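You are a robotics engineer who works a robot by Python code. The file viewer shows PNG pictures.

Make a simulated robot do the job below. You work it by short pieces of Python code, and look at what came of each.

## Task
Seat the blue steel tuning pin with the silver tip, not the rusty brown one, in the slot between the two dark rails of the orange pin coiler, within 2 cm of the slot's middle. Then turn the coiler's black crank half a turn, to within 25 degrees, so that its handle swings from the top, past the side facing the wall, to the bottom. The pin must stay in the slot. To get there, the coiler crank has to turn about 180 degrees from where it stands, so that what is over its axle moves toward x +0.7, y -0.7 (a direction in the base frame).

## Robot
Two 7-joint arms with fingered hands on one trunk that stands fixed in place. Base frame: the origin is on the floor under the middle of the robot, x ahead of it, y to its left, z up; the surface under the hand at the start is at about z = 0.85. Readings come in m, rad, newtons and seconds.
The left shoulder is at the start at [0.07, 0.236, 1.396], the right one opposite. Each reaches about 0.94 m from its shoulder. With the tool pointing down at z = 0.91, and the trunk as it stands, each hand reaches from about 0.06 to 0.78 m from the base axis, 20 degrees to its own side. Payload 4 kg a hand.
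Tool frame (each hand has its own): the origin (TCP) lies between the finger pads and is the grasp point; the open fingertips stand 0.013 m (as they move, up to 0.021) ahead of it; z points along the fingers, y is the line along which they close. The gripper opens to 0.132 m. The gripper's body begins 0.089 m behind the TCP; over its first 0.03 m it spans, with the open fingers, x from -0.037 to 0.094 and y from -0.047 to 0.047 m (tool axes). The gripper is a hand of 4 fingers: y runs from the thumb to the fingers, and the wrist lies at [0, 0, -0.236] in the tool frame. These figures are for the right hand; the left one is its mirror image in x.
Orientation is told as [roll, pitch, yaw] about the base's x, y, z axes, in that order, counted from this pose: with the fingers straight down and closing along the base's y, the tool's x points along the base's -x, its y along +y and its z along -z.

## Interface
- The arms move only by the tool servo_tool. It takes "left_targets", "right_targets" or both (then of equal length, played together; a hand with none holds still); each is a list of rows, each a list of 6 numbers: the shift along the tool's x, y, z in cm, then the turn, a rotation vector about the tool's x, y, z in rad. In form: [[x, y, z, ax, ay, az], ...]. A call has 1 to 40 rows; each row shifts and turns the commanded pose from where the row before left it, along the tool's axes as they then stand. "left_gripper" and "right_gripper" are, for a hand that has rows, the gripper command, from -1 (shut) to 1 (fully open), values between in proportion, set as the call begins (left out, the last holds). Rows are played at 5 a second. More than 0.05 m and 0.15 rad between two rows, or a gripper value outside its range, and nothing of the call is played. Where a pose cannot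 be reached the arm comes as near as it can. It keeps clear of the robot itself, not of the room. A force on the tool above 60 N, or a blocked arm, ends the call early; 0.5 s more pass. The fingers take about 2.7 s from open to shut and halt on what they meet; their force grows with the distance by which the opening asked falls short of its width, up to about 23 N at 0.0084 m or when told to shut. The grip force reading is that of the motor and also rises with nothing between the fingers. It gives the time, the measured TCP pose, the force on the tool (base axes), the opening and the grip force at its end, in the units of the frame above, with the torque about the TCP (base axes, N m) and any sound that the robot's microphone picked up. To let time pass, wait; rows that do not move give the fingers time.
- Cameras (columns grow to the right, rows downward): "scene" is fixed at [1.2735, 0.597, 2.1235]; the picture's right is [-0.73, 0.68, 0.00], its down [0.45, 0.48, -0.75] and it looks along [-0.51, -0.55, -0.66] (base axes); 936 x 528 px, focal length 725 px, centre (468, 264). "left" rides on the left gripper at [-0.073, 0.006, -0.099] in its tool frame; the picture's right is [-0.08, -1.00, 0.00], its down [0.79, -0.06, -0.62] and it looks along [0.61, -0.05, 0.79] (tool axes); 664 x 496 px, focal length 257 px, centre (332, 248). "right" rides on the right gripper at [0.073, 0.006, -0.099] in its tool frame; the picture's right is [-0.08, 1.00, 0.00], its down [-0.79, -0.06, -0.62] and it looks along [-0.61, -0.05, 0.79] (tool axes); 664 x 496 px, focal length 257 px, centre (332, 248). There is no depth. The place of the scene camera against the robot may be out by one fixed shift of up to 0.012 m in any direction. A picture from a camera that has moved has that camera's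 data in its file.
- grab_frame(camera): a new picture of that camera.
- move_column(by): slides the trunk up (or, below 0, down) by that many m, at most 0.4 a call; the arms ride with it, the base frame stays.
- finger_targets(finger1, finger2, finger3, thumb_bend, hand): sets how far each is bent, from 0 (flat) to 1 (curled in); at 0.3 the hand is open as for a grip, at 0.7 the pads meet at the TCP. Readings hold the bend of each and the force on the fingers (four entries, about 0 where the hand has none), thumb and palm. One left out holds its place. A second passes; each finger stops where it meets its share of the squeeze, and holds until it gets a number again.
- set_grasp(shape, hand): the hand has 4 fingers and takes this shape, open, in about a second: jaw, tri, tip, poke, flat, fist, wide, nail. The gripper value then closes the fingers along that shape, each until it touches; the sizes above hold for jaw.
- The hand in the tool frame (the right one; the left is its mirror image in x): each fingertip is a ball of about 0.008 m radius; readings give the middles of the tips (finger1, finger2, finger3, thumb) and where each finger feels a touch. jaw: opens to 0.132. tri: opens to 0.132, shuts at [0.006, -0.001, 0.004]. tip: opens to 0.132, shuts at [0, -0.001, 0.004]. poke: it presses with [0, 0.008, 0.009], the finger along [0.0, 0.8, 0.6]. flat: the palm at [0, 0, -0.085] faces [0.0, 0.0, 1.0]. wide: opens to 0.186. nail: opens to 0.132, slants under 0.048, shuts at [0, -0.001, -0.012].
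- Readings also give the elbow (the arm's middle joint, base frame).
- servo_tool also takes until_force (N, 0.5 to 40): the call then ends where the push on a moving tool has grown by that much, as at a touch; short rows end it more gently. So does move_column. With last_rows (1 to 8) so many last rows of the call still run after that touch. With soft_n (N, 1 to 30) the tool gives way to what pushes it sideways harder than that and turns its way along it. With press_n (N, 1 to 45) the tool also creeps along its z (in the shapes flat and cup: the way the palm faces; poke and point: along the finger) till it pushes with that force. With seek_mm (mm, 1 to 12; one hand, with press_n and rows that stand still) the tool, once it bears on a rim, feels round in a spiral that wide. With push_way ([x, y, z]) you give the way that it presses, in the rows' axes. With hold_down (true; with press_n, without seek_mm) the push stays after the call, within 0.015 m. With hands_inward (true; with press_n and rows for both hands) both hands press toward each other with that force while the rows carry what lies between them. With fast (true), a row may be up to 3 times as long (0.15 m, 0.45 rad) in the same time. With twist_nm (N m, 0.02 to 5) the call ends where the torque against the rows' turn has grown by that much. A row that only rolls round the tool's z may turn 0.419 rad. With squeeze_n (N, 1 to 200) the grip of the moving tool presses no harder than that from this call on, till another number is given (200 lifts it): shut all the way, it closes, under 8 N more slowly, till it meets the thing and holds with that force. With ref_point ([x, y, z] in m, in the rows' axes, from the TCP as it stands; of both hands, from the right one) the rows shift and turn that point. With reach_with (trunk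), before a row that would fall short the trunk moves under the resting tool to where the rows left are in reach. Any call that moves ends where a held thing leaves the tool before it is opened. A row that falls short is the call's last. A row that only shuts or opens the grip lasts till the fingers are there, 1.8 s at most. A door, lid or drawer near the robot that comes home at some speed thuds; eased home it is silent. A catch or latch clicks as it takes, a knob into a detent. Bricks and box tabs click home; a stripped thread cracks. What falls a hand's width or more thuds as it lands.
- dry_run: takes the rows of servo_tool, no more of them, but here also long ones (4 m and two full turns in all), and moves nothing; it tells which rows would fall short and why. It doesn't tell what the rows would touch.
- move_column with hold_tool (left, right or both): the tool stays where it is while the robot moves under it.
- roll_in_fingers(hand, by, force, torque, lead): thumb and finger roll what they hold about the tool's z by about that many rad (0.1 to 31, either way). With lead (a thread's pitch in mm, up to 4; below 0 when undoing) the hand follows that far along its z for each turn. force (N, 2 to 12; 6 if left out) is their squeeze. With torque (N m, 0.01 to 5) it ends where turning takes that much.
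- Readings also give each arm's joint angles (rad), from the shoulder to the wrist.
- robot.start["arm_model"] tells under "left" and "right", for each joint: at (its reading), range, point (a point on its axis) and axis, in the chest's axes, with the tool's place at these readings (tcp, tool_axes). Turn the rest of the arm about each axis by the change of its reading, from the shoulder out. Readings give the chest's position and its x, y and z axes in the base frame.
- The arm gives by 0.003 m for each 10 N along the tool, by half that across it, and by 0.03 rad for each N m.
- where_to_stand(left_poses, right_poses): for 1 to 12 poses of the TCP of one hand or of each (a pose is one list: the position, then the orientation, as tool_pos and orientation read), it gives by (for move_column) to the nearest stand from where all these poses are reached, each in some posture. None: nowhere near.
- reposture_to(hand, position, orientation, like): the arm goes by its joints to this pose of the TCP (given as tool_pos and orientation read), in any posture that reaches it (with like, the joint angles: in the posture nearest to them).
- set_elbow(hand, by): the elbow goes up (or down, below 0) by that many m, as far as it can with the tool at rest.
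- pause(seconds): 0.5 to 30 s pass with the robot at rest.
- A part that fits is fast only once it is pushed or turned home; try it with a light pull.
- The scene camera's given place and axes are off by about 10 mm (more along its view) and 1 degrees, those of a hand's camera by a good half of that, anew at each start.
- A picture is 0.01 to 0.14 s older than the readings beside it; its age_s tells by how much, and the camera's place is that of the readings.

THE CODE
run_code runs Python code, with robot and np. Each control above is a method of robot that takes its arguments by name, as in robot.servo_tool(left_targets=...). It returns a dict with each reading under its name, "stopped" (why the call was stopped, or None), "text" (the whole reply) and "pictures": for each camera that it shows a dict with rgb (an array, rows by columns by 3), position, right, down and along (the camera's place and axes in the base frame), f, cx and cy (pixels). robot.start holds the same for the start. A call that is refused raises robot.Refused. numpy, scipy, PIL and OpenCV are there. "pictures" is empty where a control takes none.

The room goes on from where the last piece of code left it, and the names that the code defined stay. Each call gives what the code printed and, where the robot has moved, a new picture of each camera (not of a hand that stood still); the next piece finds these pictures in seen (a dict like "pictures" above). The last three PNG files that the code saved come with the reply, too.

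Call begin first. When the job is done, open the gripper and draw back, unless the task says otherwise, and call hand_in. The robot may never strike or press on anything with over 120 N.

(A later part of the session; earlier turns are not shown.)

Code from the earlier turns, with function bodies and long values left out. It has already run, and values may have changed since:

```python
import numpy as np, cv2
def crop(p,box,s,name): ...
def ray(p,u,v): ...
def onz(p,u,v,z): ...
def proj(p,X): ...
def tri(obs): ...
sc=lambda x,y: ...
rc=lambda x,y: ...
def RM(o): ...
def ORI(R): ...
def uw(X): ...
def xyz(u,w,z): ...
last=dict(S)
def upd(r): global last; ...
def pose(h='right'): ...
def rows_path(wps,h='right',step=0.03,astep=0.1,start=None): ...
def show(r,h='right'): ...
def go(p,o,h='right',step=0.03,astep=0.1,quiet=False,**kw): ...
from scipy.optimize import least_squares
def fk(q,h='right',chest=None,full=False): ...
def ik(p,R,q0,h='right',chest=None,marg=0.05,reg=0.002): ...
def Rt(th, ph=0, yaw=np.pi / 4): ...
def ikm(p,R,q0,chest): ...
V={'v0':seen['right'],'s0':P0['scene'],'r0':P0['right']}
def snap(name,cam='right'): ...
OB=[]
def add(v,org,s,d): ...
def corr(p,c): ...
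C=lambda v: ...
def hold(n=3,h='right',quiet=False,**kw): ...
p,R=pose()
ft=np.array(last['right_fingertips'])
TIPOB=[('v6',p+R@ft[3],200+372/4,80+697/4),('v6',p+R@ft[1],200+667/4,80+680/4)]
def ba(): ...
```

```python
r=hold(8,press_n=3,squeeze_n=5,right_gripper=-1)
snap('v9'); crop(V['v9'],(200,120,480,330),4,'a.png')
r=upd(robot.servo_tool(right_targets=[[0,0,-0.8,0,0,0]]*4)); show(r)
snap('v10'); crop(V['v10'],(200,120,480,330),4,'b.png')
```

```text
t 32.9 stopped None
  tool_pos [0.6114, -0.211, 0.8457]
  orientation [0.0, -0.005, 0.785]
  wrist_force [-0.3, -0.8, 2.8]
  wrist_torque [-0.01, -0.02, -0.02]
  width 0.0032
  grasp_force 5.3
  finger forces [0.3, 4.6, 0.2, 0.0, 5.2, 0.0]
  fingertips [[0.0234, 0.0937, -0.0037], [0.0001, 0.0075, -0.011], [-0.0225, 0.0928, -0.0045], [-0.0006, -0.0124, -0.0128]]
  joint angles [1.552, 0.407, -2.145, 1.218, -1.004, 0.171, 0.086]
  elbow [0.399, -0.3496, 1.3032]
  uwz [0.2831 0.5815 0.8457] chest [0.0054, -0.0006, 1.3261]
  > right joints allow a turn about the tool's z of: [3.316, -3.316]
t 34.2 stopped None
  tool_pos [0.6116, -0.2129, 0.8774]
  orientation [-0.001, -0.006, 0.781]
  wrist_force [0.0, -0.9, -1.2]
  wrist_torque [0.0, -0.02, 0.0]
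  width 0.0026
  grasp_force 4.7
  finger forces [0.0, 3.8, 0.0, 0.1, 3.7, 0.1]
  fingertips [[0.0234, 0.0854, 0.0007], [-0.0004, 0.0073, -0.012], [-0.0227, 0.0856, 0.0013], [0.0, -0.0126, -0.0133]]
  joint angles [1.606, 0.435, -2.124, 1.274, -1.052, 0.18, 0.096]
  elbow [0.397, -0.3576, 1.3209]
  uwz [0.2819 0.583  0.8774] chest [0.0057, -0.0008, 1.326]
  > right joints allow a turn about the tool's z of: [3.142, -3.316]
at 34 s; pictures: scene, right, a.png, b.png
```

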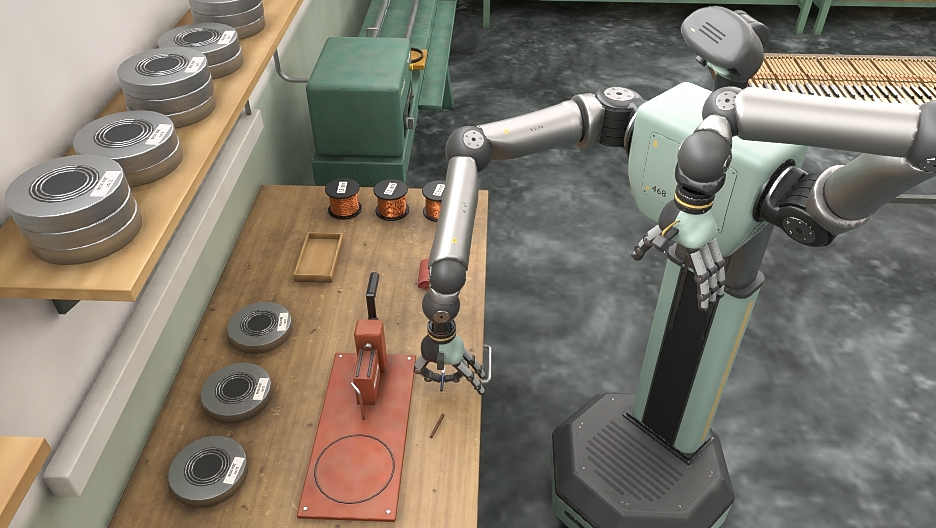

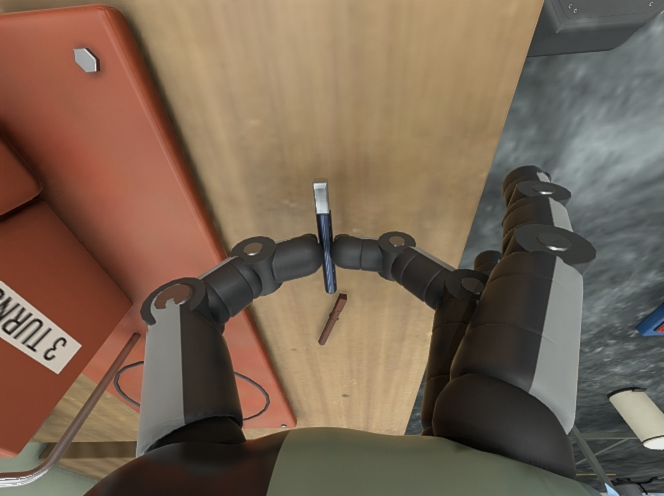

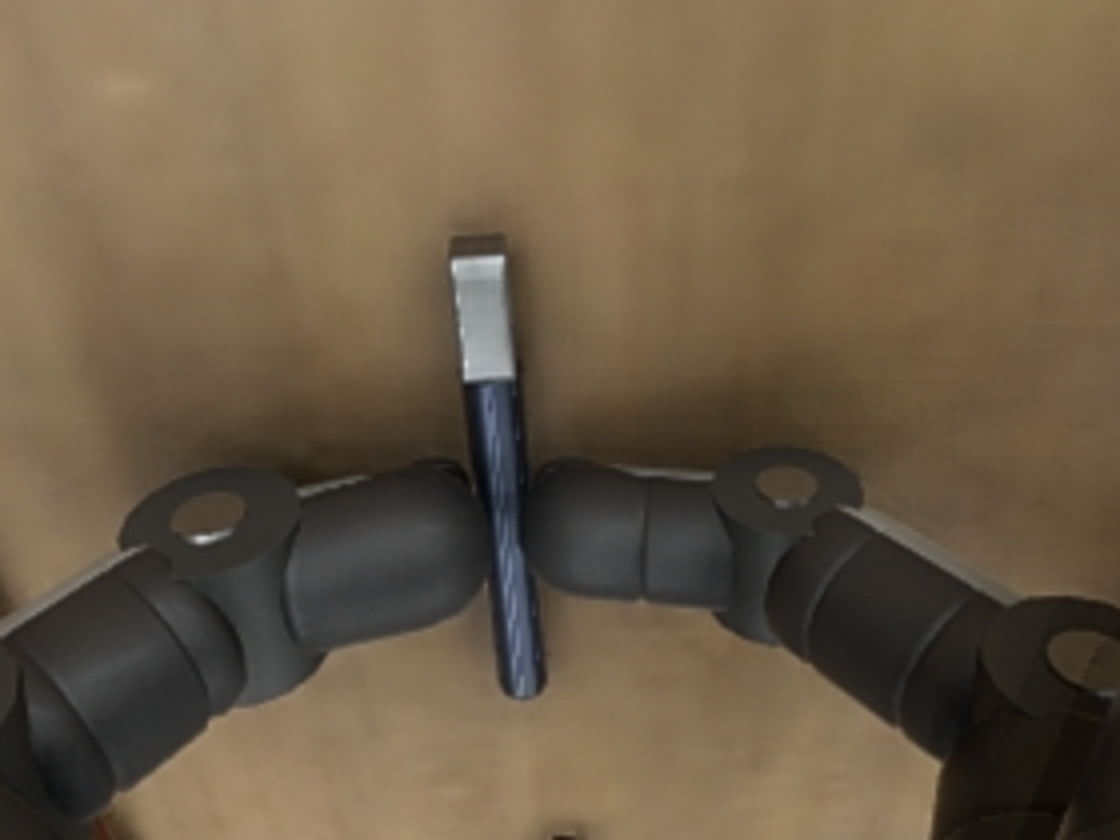

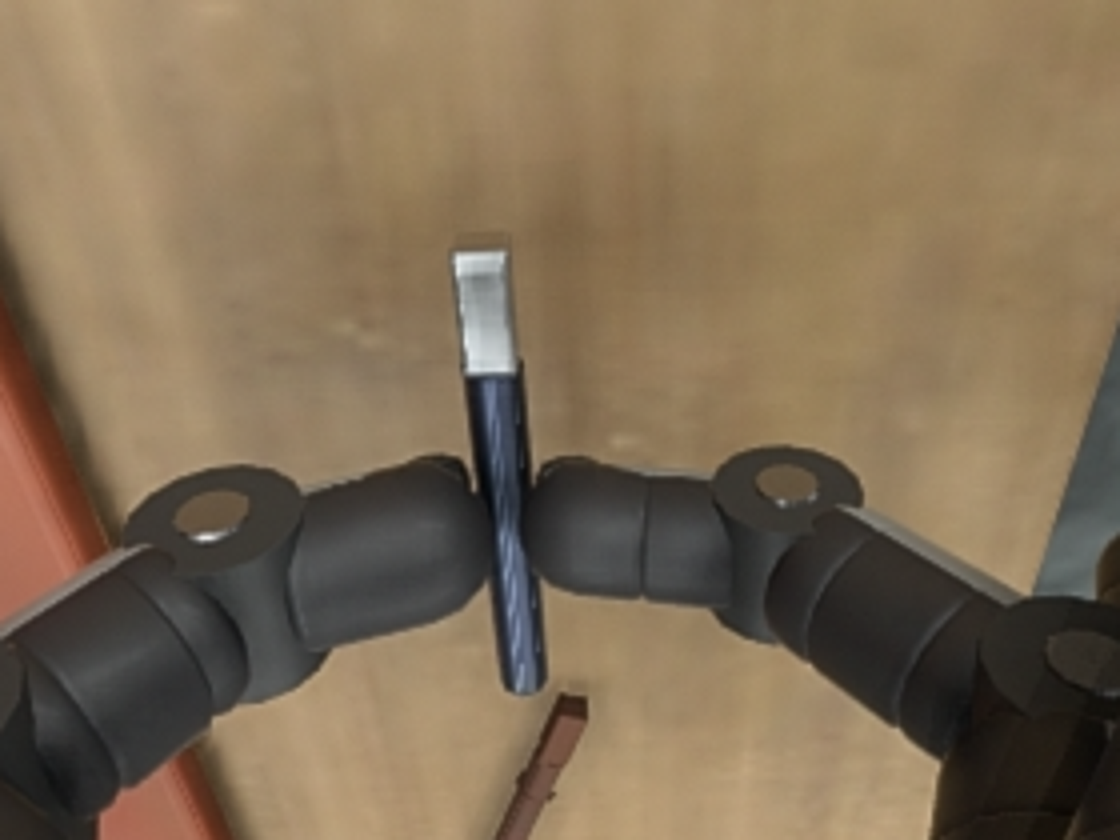

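```python
cmd=list(pose())
def mv(wps,step=0.02,astep=0.06,quiet=False,extra=0,**kw):
    global cmd
    rows=rows_path(wps,'right',step,astep,start=tuple(cmd))+[[0]*6]*extra
    assert len(rows)<=40
    r=upd(robot.servo_tool(right_targets=rows,**kw))
    cmd=list(pose()) if r['stopped'] else [np.array(wps[-1][0],float),wps[-1][1]]
    if not quiet: show(r)
    return r
r=mv([(xyz(0.30,0.59,1.0),Rt(0))],step=0.012)
for th in (0,4,6,8,10,12):
    rows=rows_path([(xyz(0.303,0.7476,0.995),Rt(th)),(xyz(0.303,0.7476,0.945),Rt(th))],step=0.02,start=tuple(cmd))
    print(th,robot.dry_run(right_targets=rows)['text'].split('\n')[0])
    print('   ',ikm(xyz(0.303,0.7476,0.948),Rt(th),last['right_joint angles'],np.array(last['chest position'])))
print('headstock',tri([(C('v2'),180+512/3,20+248/3),(C('v1'),130+457/3,20+594/3)]), uw(tri([(C('v2'),180+512/3,20+248/3),(C('v1'),130+457/3,20+594/3)])[0]))
```

```text
t 36.8 stopped None
  tool_pos [0.6298, -0.2032, 0.9988]
  orientation [0.0, 0.0, 0.789]
  wrist_force [0.0, 0.4, -0.4]
  wrist_torque [-0.01, -0.04, -0.01]
  width 0.0026
  grasp_force 4.9
  finger forces [0.0, 4.0, 0.0, 0.0, 3.8, 0.0]
  fingertips [[0.0232, 0.0829, 0.0016], [-0.0004, 0.0073, -0.012], [-0.0235, 0.0834, 0.0005], [0.0, -0.0126, -0.0133]]
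  joint angles [1.806, 0.426, -2.07, 1.3, -1.236, 0.309, 0.084]
  elbow [0.3936, -0.3535, 1.3936]
  uwz [0.3017 0.589  0.9988] chest [0.0047, -0.0002, 1.3279]
  > right joints allow a turn about the tool's z of: [2.967, -3.316]
0 right hand would fall short: row 7, 8 (row 7: joint 3 at its end (1 is at the shoulder); short by 0.006 m and 0.0 rad; another posture of the arm reaches the last pose; with reach_with the robot looks for a place from which the rows are in reach)
    (array([ 1.55650808,  0.13910822, -2.53562999,  0.36413956, -1.02217088,
        0.85371622, -0.27839751]), np.float64(-0.015917417439268305))
4 right hand would fall short: row 8 (row 8: joint 3 at its end (1 is at the shoulder); short by 0.007 m and 0.0 rad; another posture of the arm reaches the last pose; with reach_with the robot looks for a place from which the rows are in reach)
    (array([ 1.55151702,  0.1194562 , -2.53563   ,  0.35568235, -1.02921865,
        0.7983822 , -0.27013628]), np.float64(-0.005942959793858589))
6 every row is in reach
    (array([ 1.55782201,  0.11677125, -2.53562999,  0.37545193, -1.02248616,
        0.76248178, -0.25132211]), np.float64(-0.001141359362759708))
8 every row is in reach
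    (array([ 1.59532875,  0.15720334, -2.46563   ,  0.48749937, -1.0263274 ,
        0.63748725, -0.23046164]), 0.1)
10 every row is in reach
    (array([ 1.56804376,  0.17917892, -2.26563   ,  0.45962326, -1.13953264,
        0.44745288, -0.35278769]), 0.3)
12 every row is in reach
    (array([ 1.6065058 ,  0.22653945, -2.26563   ,  0.60186701, -1.10031287,
        0.37205157, -0.27155268]), 0.3)
headstock (array([ 0.68970244, -0.33015344,  0.98676013]), [array([0.1, 0. ]), array([-0., -0.])]) [0.25423954 0.72114701 0.98676013]
at 37 s; pictures: scene, right
```

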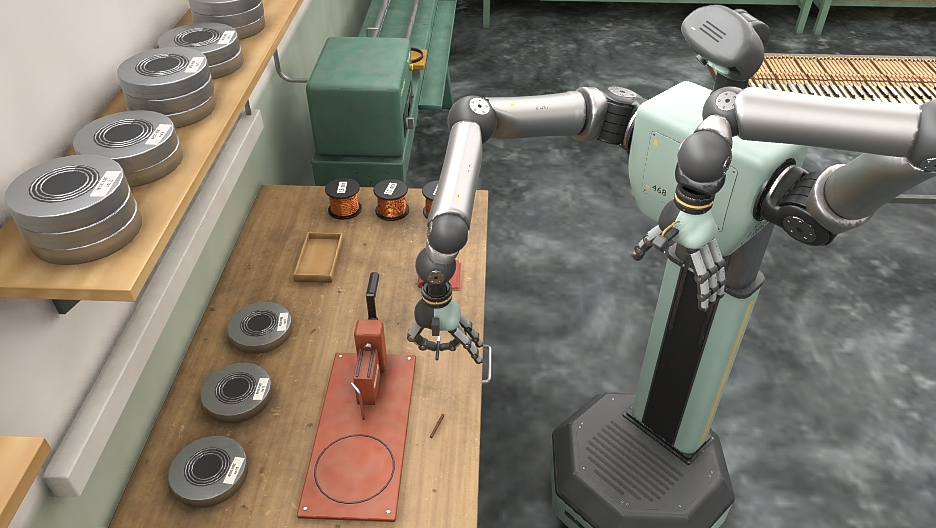

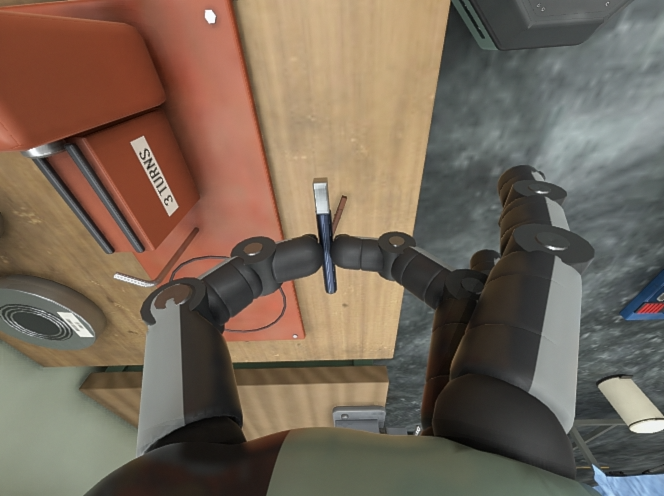

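```python
r=mv([(xyz(0.303,0.70,1.0),Rt(9)),(xyz(0.303,0.746,0.99),Rt(9)),(xyz(0.303,0.746,0.972),Rt(9))],step=0.012,astep=0.04,extra=2)
snap('v11'); crop(V['v11'],(200,100,480,330),4,'a.png')
crop(robot.grab_frame(camera='scene')['pictures']['scene'],(310,290,440,400),8,'b.png')
```

```text
t 41.2 stopped None
  tool_pos [0.7422, -0.3118, 0.9713]
  orientation [-0.157, 0.003, 0.786]
  wrist_force [-0.2, -0.6, 0.8]
  wrist_torque [0.06, 0.0, 0.01]
  width 0.0026
  grasp_force 5.2
  finger forces [0.1, 3.0, 0.0, 0.1, 3.1, 0.1]
  fingertips [[0.0232, 0.0829, 0.0016], [-0.0004, 0.0075, -0.011], [-0.0235, 0.0834, 0.0005], [0.0, -0.0126, -0.0133]]
  joint angles [1.632, 0.204, -2.255, 0.534, -1.18, 0.45, -0.344]
  elbow [0.4159, -0.2836, 1.3277]
  uwz [0.3043 0.7453 0.9713] chest [0.0048, 0.0003, 1.3271]
  > right joints allow a turn about the tool's z of: [3.491, -2.793]
at 41 s; pictures: scene, right, a.png, b.png
```

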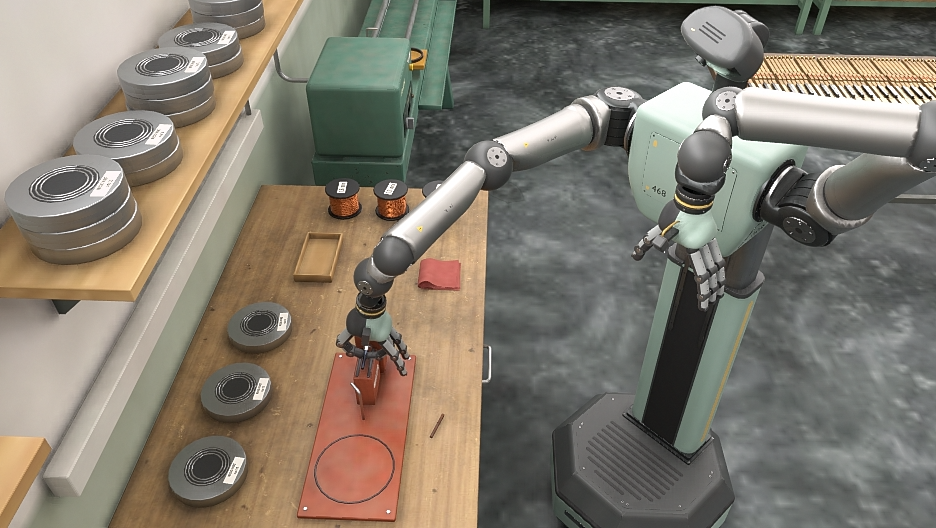

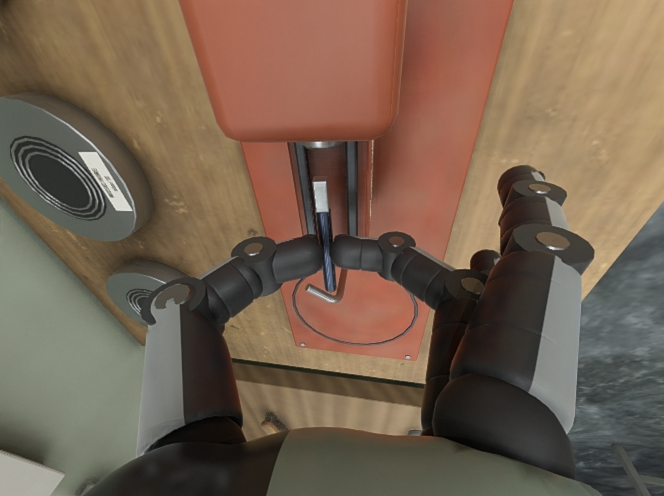

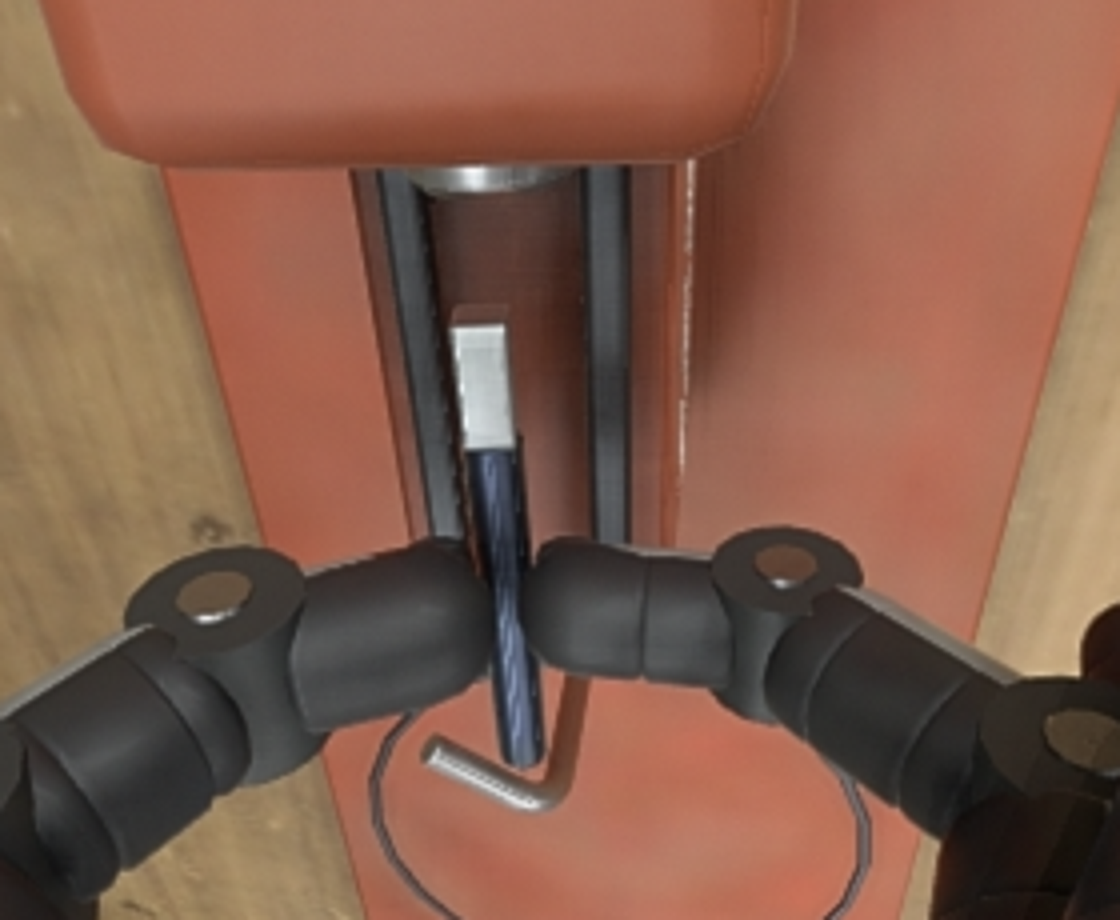

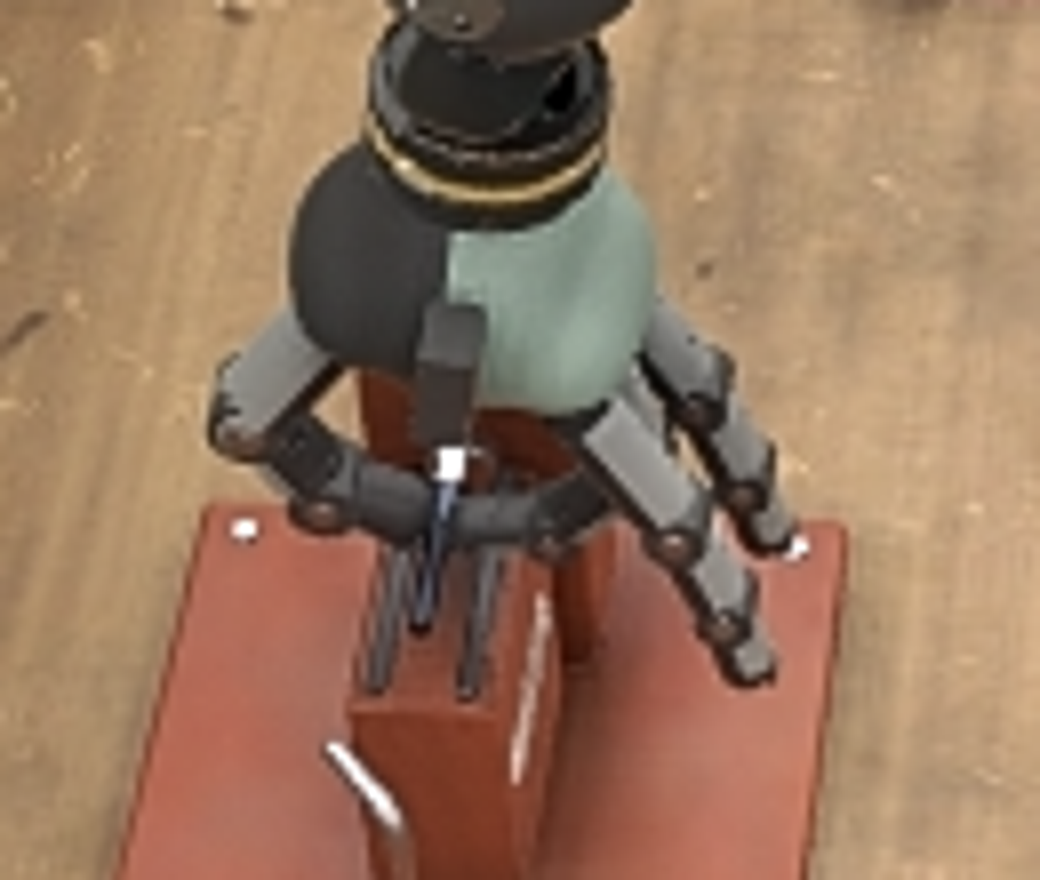

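```python
c=C('v11'); g=lambda x,y:(200+x/4,100+y/4)
for n,xy in dict(W1=(403,200),W2=(443,520),R1=(606,200),R2=(612,530)).items(): print(n,np.round(uw(onz(c,*g(*xy),0.950)),4))
zp=0.9713+0.0065
print('pin',np.round(uw(onz(c,*g(480,315),zp)),4),np.round(uw(onz(c,*g(522,755),zp)),4))
```

```text
W1 [0.2682 0.7589 0.95  ]
W2 [0.3141 0.7596 0.95  ]
R1 [0.2686 0.7347 0.95  ]
R2 [0.3148 0.7348 0.95  ]
pin [0.2707 0.7441 0.9778] [0.3327 0.7444 0.9778]
at 41 s; pictures: none, as the robot has not moved
```

```python
r=mv([(xyz(0.3045,0.7485,0.958),Rt(9))],step=0.005,extra=2)
snap('v12'); crop(V['v12'],(200,100,480,330),4,'a.png')
r=mv([(xyz(0.3045,0.7485,0.938),Rt(9))],step=0.001,until_force=2)
snap('v13'); crop(V['v13'],(200,100,480,330),4,'b.png')
crop(robot.grab_frame(camera='scene')['pictures']['scene'],(310,290,440,400),8,'c.png')
```

```text
t 42.2 stopped None
  tool_pos [0.7445, -0.3122, 0.9557]
  orientation [-0.158, 0.003, 0.787]
  wrist_force [-0.6, 0.1, 0.5]
  wrist_torque [-0.01, 0.0, -0.02]
  width 0.0026
  grasp_force 5.0
  finger forces [0.1, 3.1, 0.1, 0.0, 3.1, 0.0]
  fingertips [[0.0232, 0.0829, 0.0016], [-0.0004, 0.0075, -0.011], [-0.0235, 0.0834, 0.0005], [0.0, -0.0126, -0.0133]]
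  joint angles [1.602, 0.173, -2.318, 0.483, -1.136, 0.508, -0.326]
  elbow [0.4176, -0.2747, 1.318]
  uwz [0.3057 0.7472 0.9557] chest [0.005, 0.0007, 1.3267]
  > right joints allow a turn about the tool's z of: [3.491, -2.793]
t 44.3 stopped stopped in row 8 (right hand): the force on the tool changed by as much as was asked; the commanded pose now lies on the row's line, as far along as the tool got
  tool_pos [0.7466, -0.3132, 0.9529]
  orientation [-0.158, 0.004, 0.788]
  wrist_force [0.5, -0.3, 0.5]
  wrist_torque [-0.03, 0.02, -0.01]
  width 0.0024
  grasp_force 5.0
  finger forces [0.0, 4.5, 0.0, 0.2, 3.8, 0.1]
  fingertips [[0.0232, 0.0829, 0.0016], [0.0001, 0.0075, -0.0118], [-0.0235, 0.0834, 0.0005], [0.0, -0.0126, -0.0133]]
  joint angles [1.588, 0.162, -2.334, 0.461, -1.126, 0.525, -0.326]
  elbow [0.416, -0.2687, 1.3079]
  uwz [0.3065 0.7494 0.9529] chest [0.0048, 0.0006, 1.3267]
  > right joints allow a turn about the tool's z of: [3.491, -2.793]
  > stopped in row 8 (right hand): the force on the tool changed by as much as was asked; the commanded pose now lies on the row's line, as far along as the tool got
at 44 s; pictures: scene, right, a.png, b.png, c.png
```

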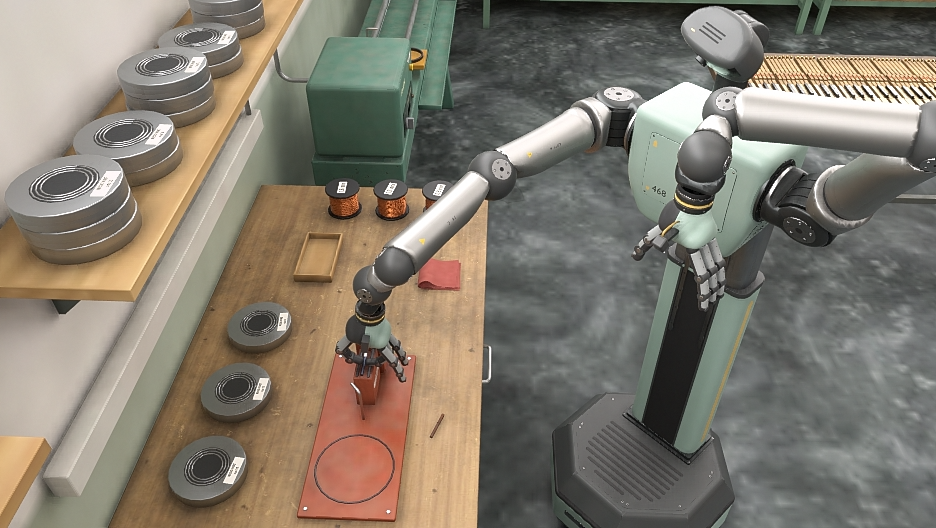

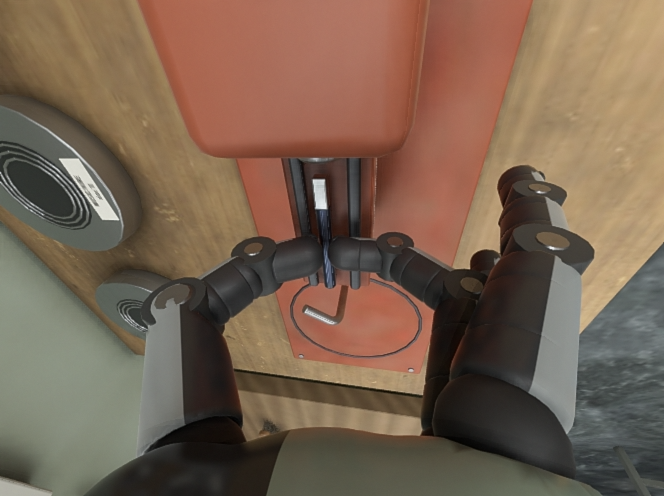

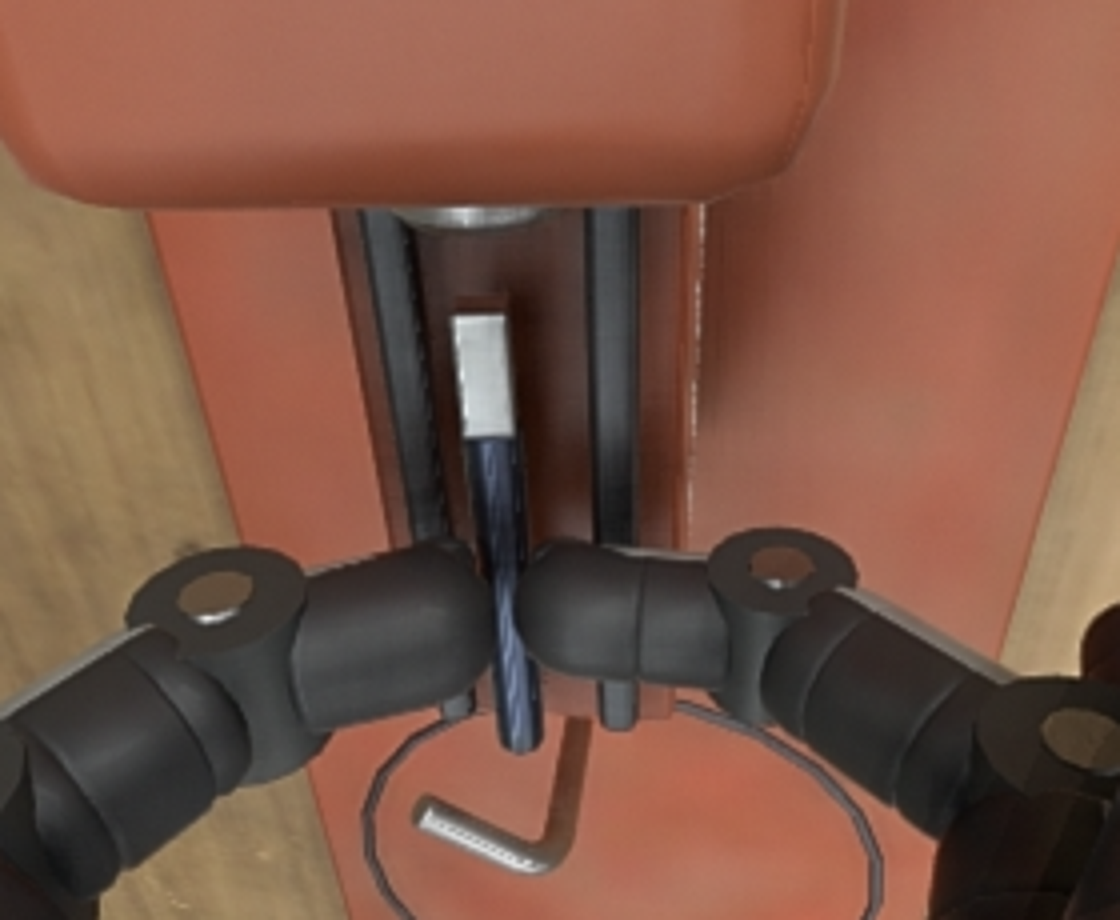

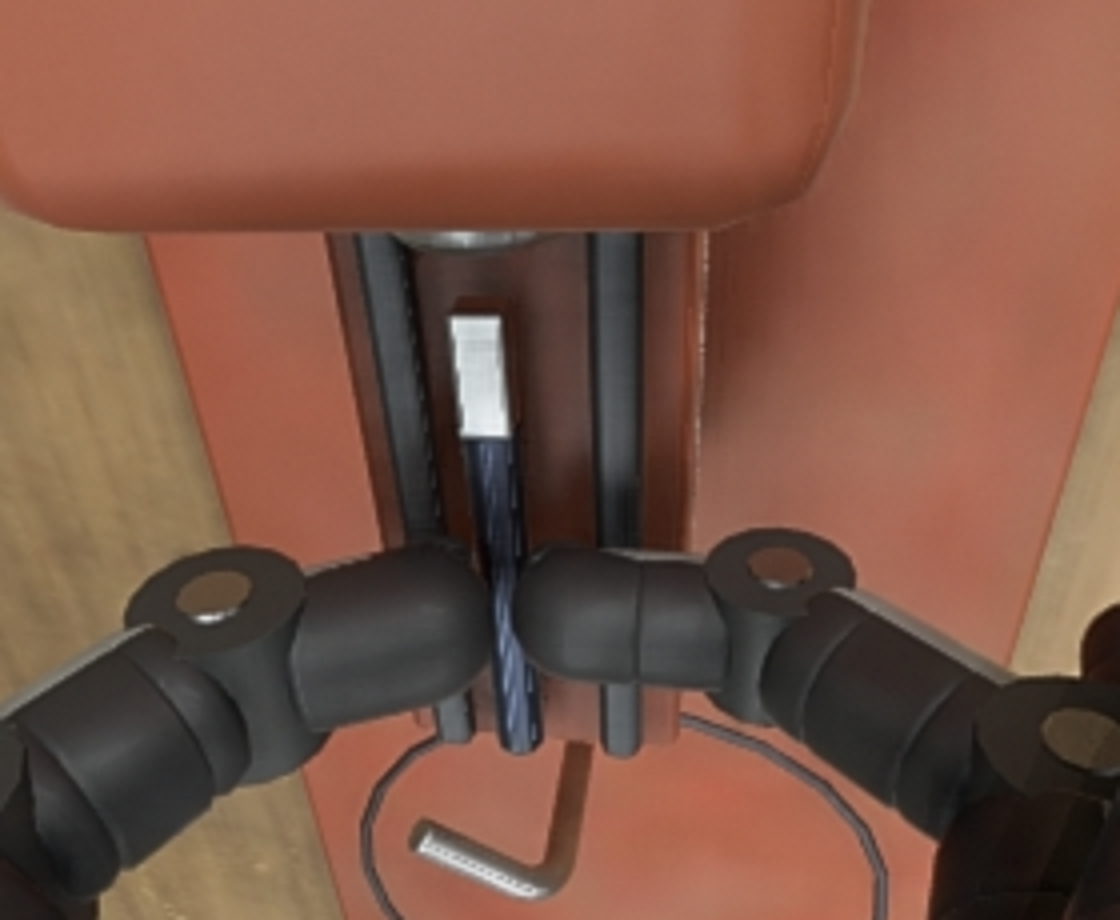

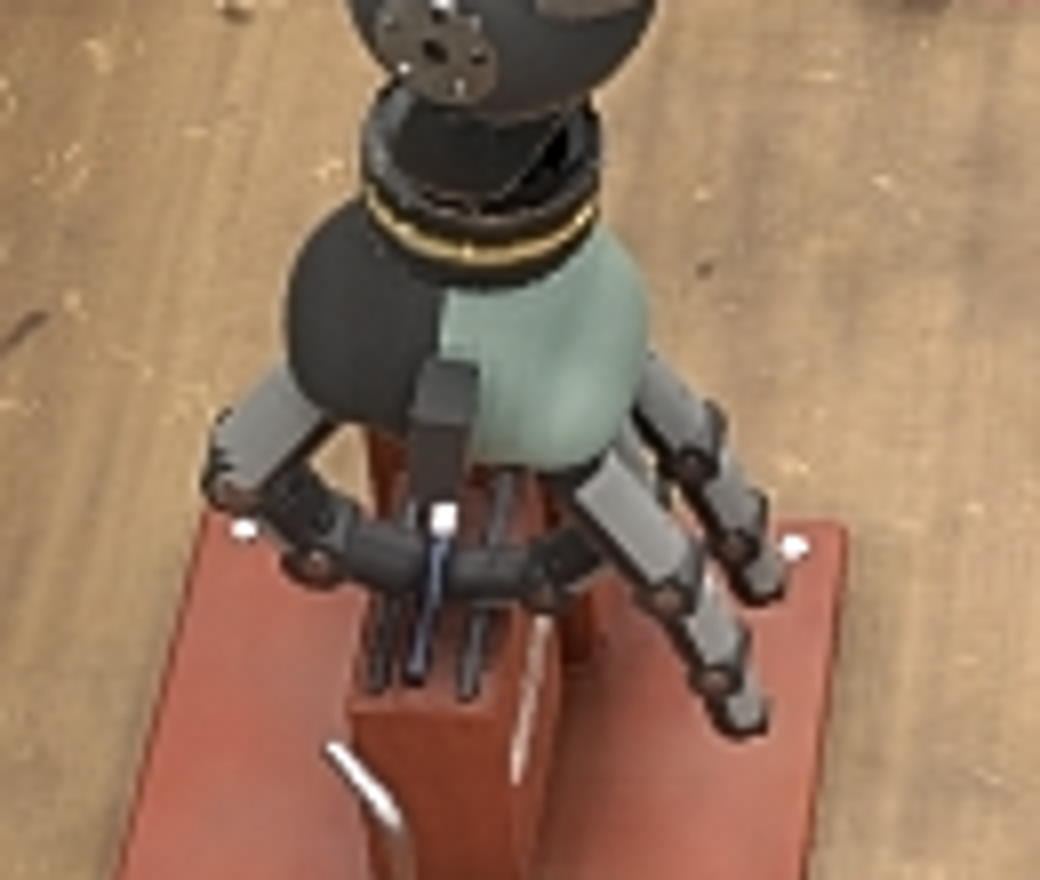

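```python
r=hold(5,press_n=1.5)
snap('v14'); crop(V['v14'],(200,100,480,330),4,'a.png')
r=hold(4,right_gripper=-0.88)
snap('v15'); crop(V['v15'],(200,100,480,330),4,'b.png')
crop(robot.grab_frame(camera='scene')['pictures']['scene'],(310,290,440,400),8,'c.png')
```

```text
t 45.5 stopped None
  tool_pos [0.7464, -0.3128, 0.953]
  orientation [-0.158, 0.002, 0.788]
  wrist_force [0.3, -0.2, 2.8]
  wrist_torque [0.02, 0.0, 0.07]
  width 0.0019
  grasp_force 5.7
  finger forces [0.1, 7.7, 0.0, 0.0, 4.7, 0.0]
  fingertips [[0.0232, 0.0814, 0.0013], [-0.0003, 0.0064, -0.0114], [-0.0226, 0.0822, 0.0003], [0.0008, -0.0126, -0.0133]]
  joint angles [1.588, 0.162, -2.332, 0.463, -1.126, 0.524, -0.325]
  elbow [0.416, -0.2687, 1.3079]
  uwz [0.3066 0.749  0.953 ] chest [0.0045, 0.0007, 1.3268]
  > right joints allow a turn about the tool's z of: [3.316, -2.793]
t 47.1 stopped None
  tool_pos [0.7464, -0.3133, 0.9529]
  orientation [-0.158, 0.004, 0.788]
  wrist_force [-0.1, -0.3, 2.4]
  wrist_torque [0.01, 0.02, 0.01]
  width 0.0066
  grasp_force 0.0
  finger forces [0.0, 2.1, 0.0, 0.0, 0.0, 0.1]
  fingertips [[0.0232, 0.0814, 0.0013], [-0.0002, 0.0082, -0.0121], [-0.0226, 0.0822, 0.0003], [0.0001, -0.0139, -0.013]]
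  joint angles [1.59, 0.164, -2.332, 0.463, -1.126, 0.522, -0.326]
  elbow [0.4176, -0.2685, 1.3137]
  uwz [0.3062 0.7493 0.9529] chest [0.0047, 0.0007, 1.3268]
  > right joints allow a turn about the tool's z of: [3.316, -2.793]
at 47 s; pictures: scene, right, a.png, b.png, c.png
```

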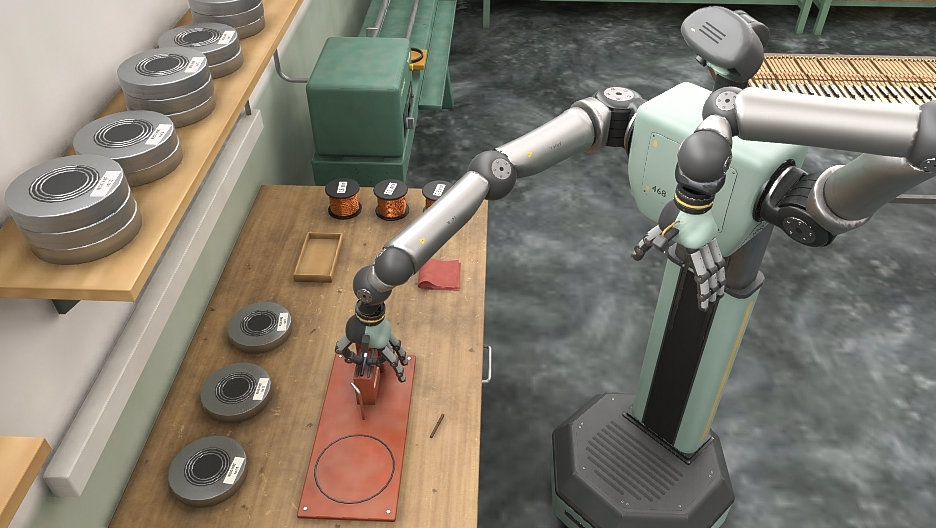

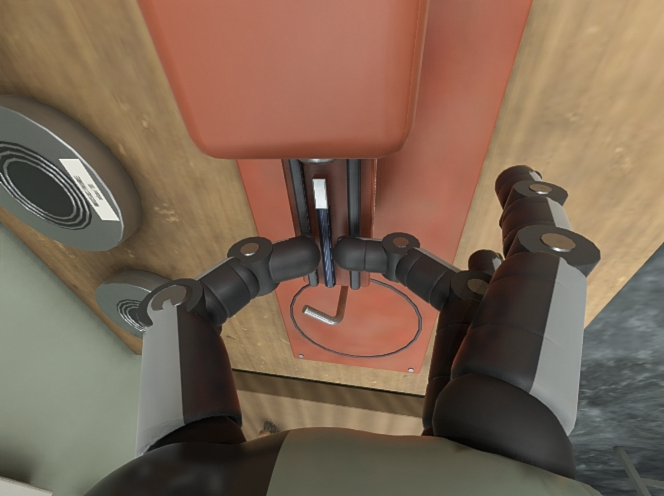

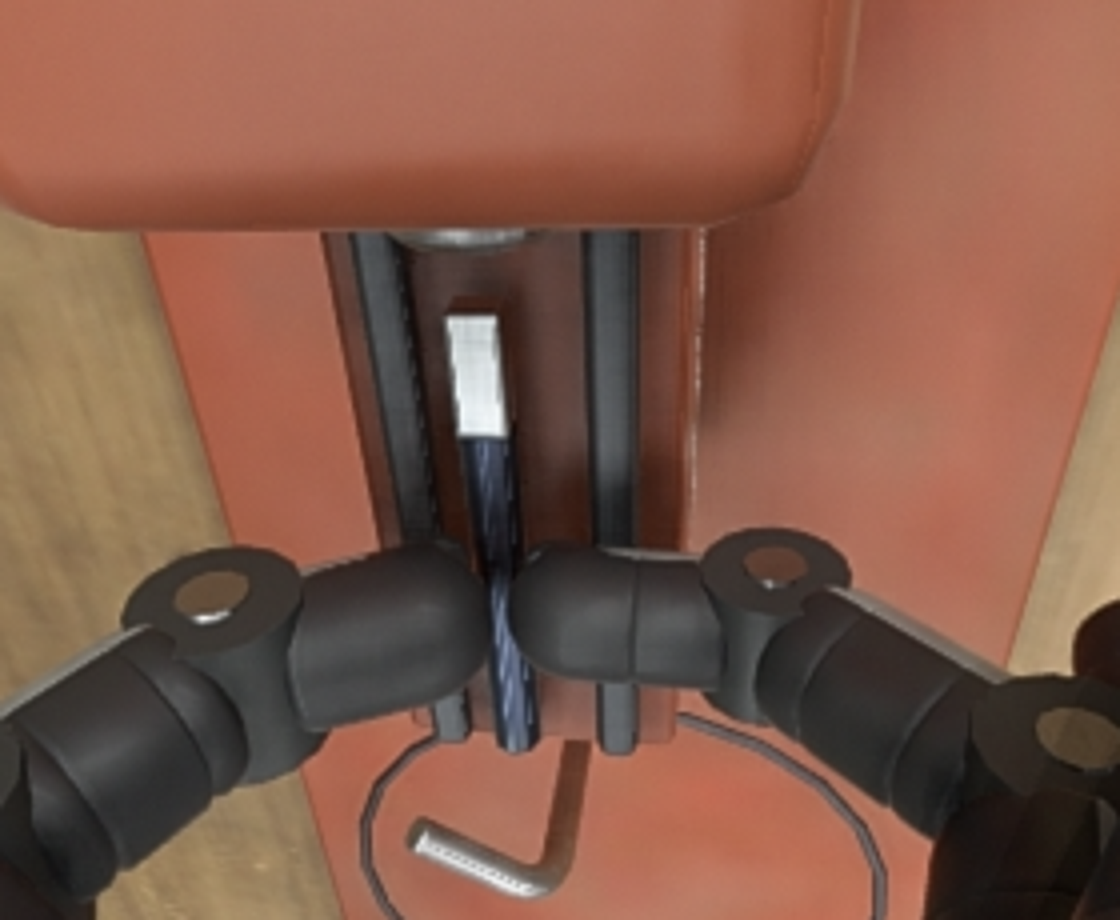

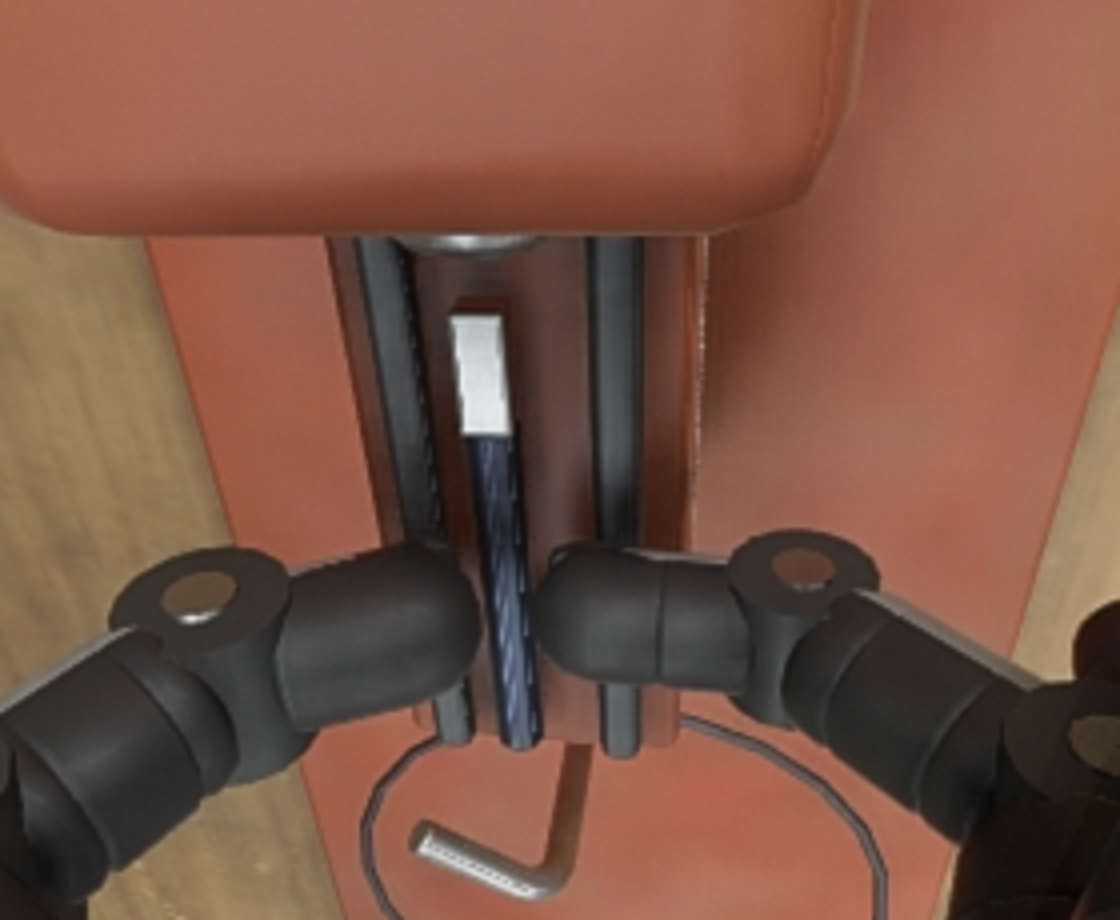

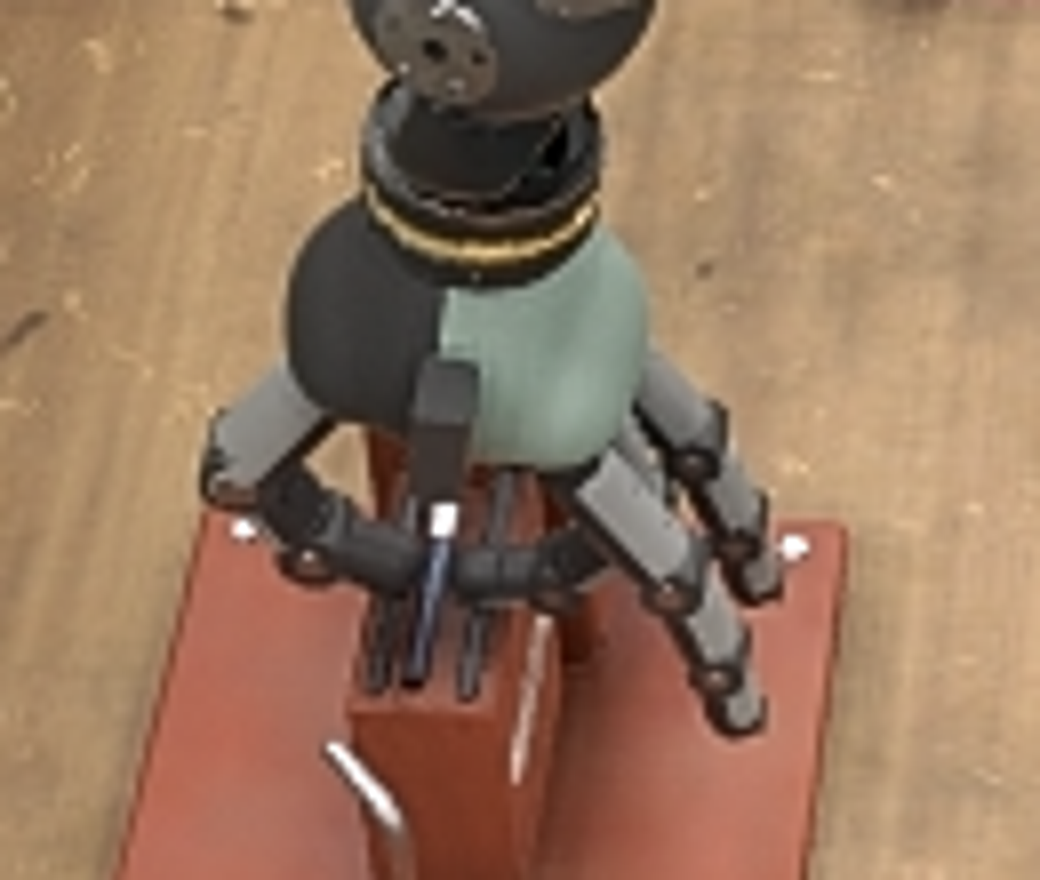

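```python
r=hold(4,right_gripper=-0.70)
snap('v16'); crop(V['v16'],(200,100,480,330),4,'a.png')
cmd=list(pose())
r=mv([(xyz(0.3055,0.748,0.965),Rt(9))],step=0.003,quiet=True)
r=mv([(xyz(0.3055,0.745,1.0),Rt(10))],step=0.01,extra=2)
snap('v17'); crop(V['v17'],(200,60,480,290),4,'b.png')
crop(robot.grab_frame(camera='scene')['pictures']['scene'],(310,290,440,400),8,'c.png')
```

```text
t 48.9 stopped None
  tool_pos [0.7443, -0.3116, 0.9519]
  orientation [-0.158, 0.004, 0.788]
  wrist_force [-2.1, 1.1, 1.0]
  wrist_torque [0.0, -0.01, 0.02]
  width 0.021
  grasp_force 0.2
  finger forces [0.0, 2.7, 0.0, 0.0, 0.0, 0.0]
  fingertips [[0.0232, 0.1017, -0.0116], [-0.0004, 0.0189, -0.0088], [-0.0229, 0.1019, -0.0119], [-0.0003, -0.0183, -0.0116]]
  joint angles [1.59, 0.164, -2.33, 0.464, -1.126, 0.52, -0.326]
  elbow [0.4176, -0.2685, 1.3137]
  uwz [0.306  0.7466 0.9519] chest [0.0041, 0.0, 1.3259]
  > right joints allow a turn about the tool's z of: [3.316, -2.793]
t 51.6 stopped None
  tool_pos [0.7446, -0.3117, 0.9994]
  orientation [-0.168, 0.005, 0.787]
  wrist_force [-0.3, 0.0, -0.3]
  wrist_torque [0.01, 0.02, -0.01]
  width 0.0193
  grasp_force 0.0
  finger forces [0.0, 0.1, 0.1, 0.1, 0.1, 0.1]
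  fingertips [[0.0232, 0.1017, -0.0116], [-0.0005, 0.0176, -0.0111], [-0.0229, 0.1019, -0.0119], [-0.0003, -0.0183, -0.0116]]
  joint angles [1.695, 0.22, -2.262, 0.59, -1.206, 0.454, -0.332]
  elbow [0.4126, -0.287, 1.3482]
  uwz [0.3061 0.7469 0.9994] chest [0.0044, -0.0004, 1.3258]
  > right joints allow a turn about the tool's z of: [3.665, -2.967]
at 52 s; pictures: scene, right, a.png, b.png, c.png
```

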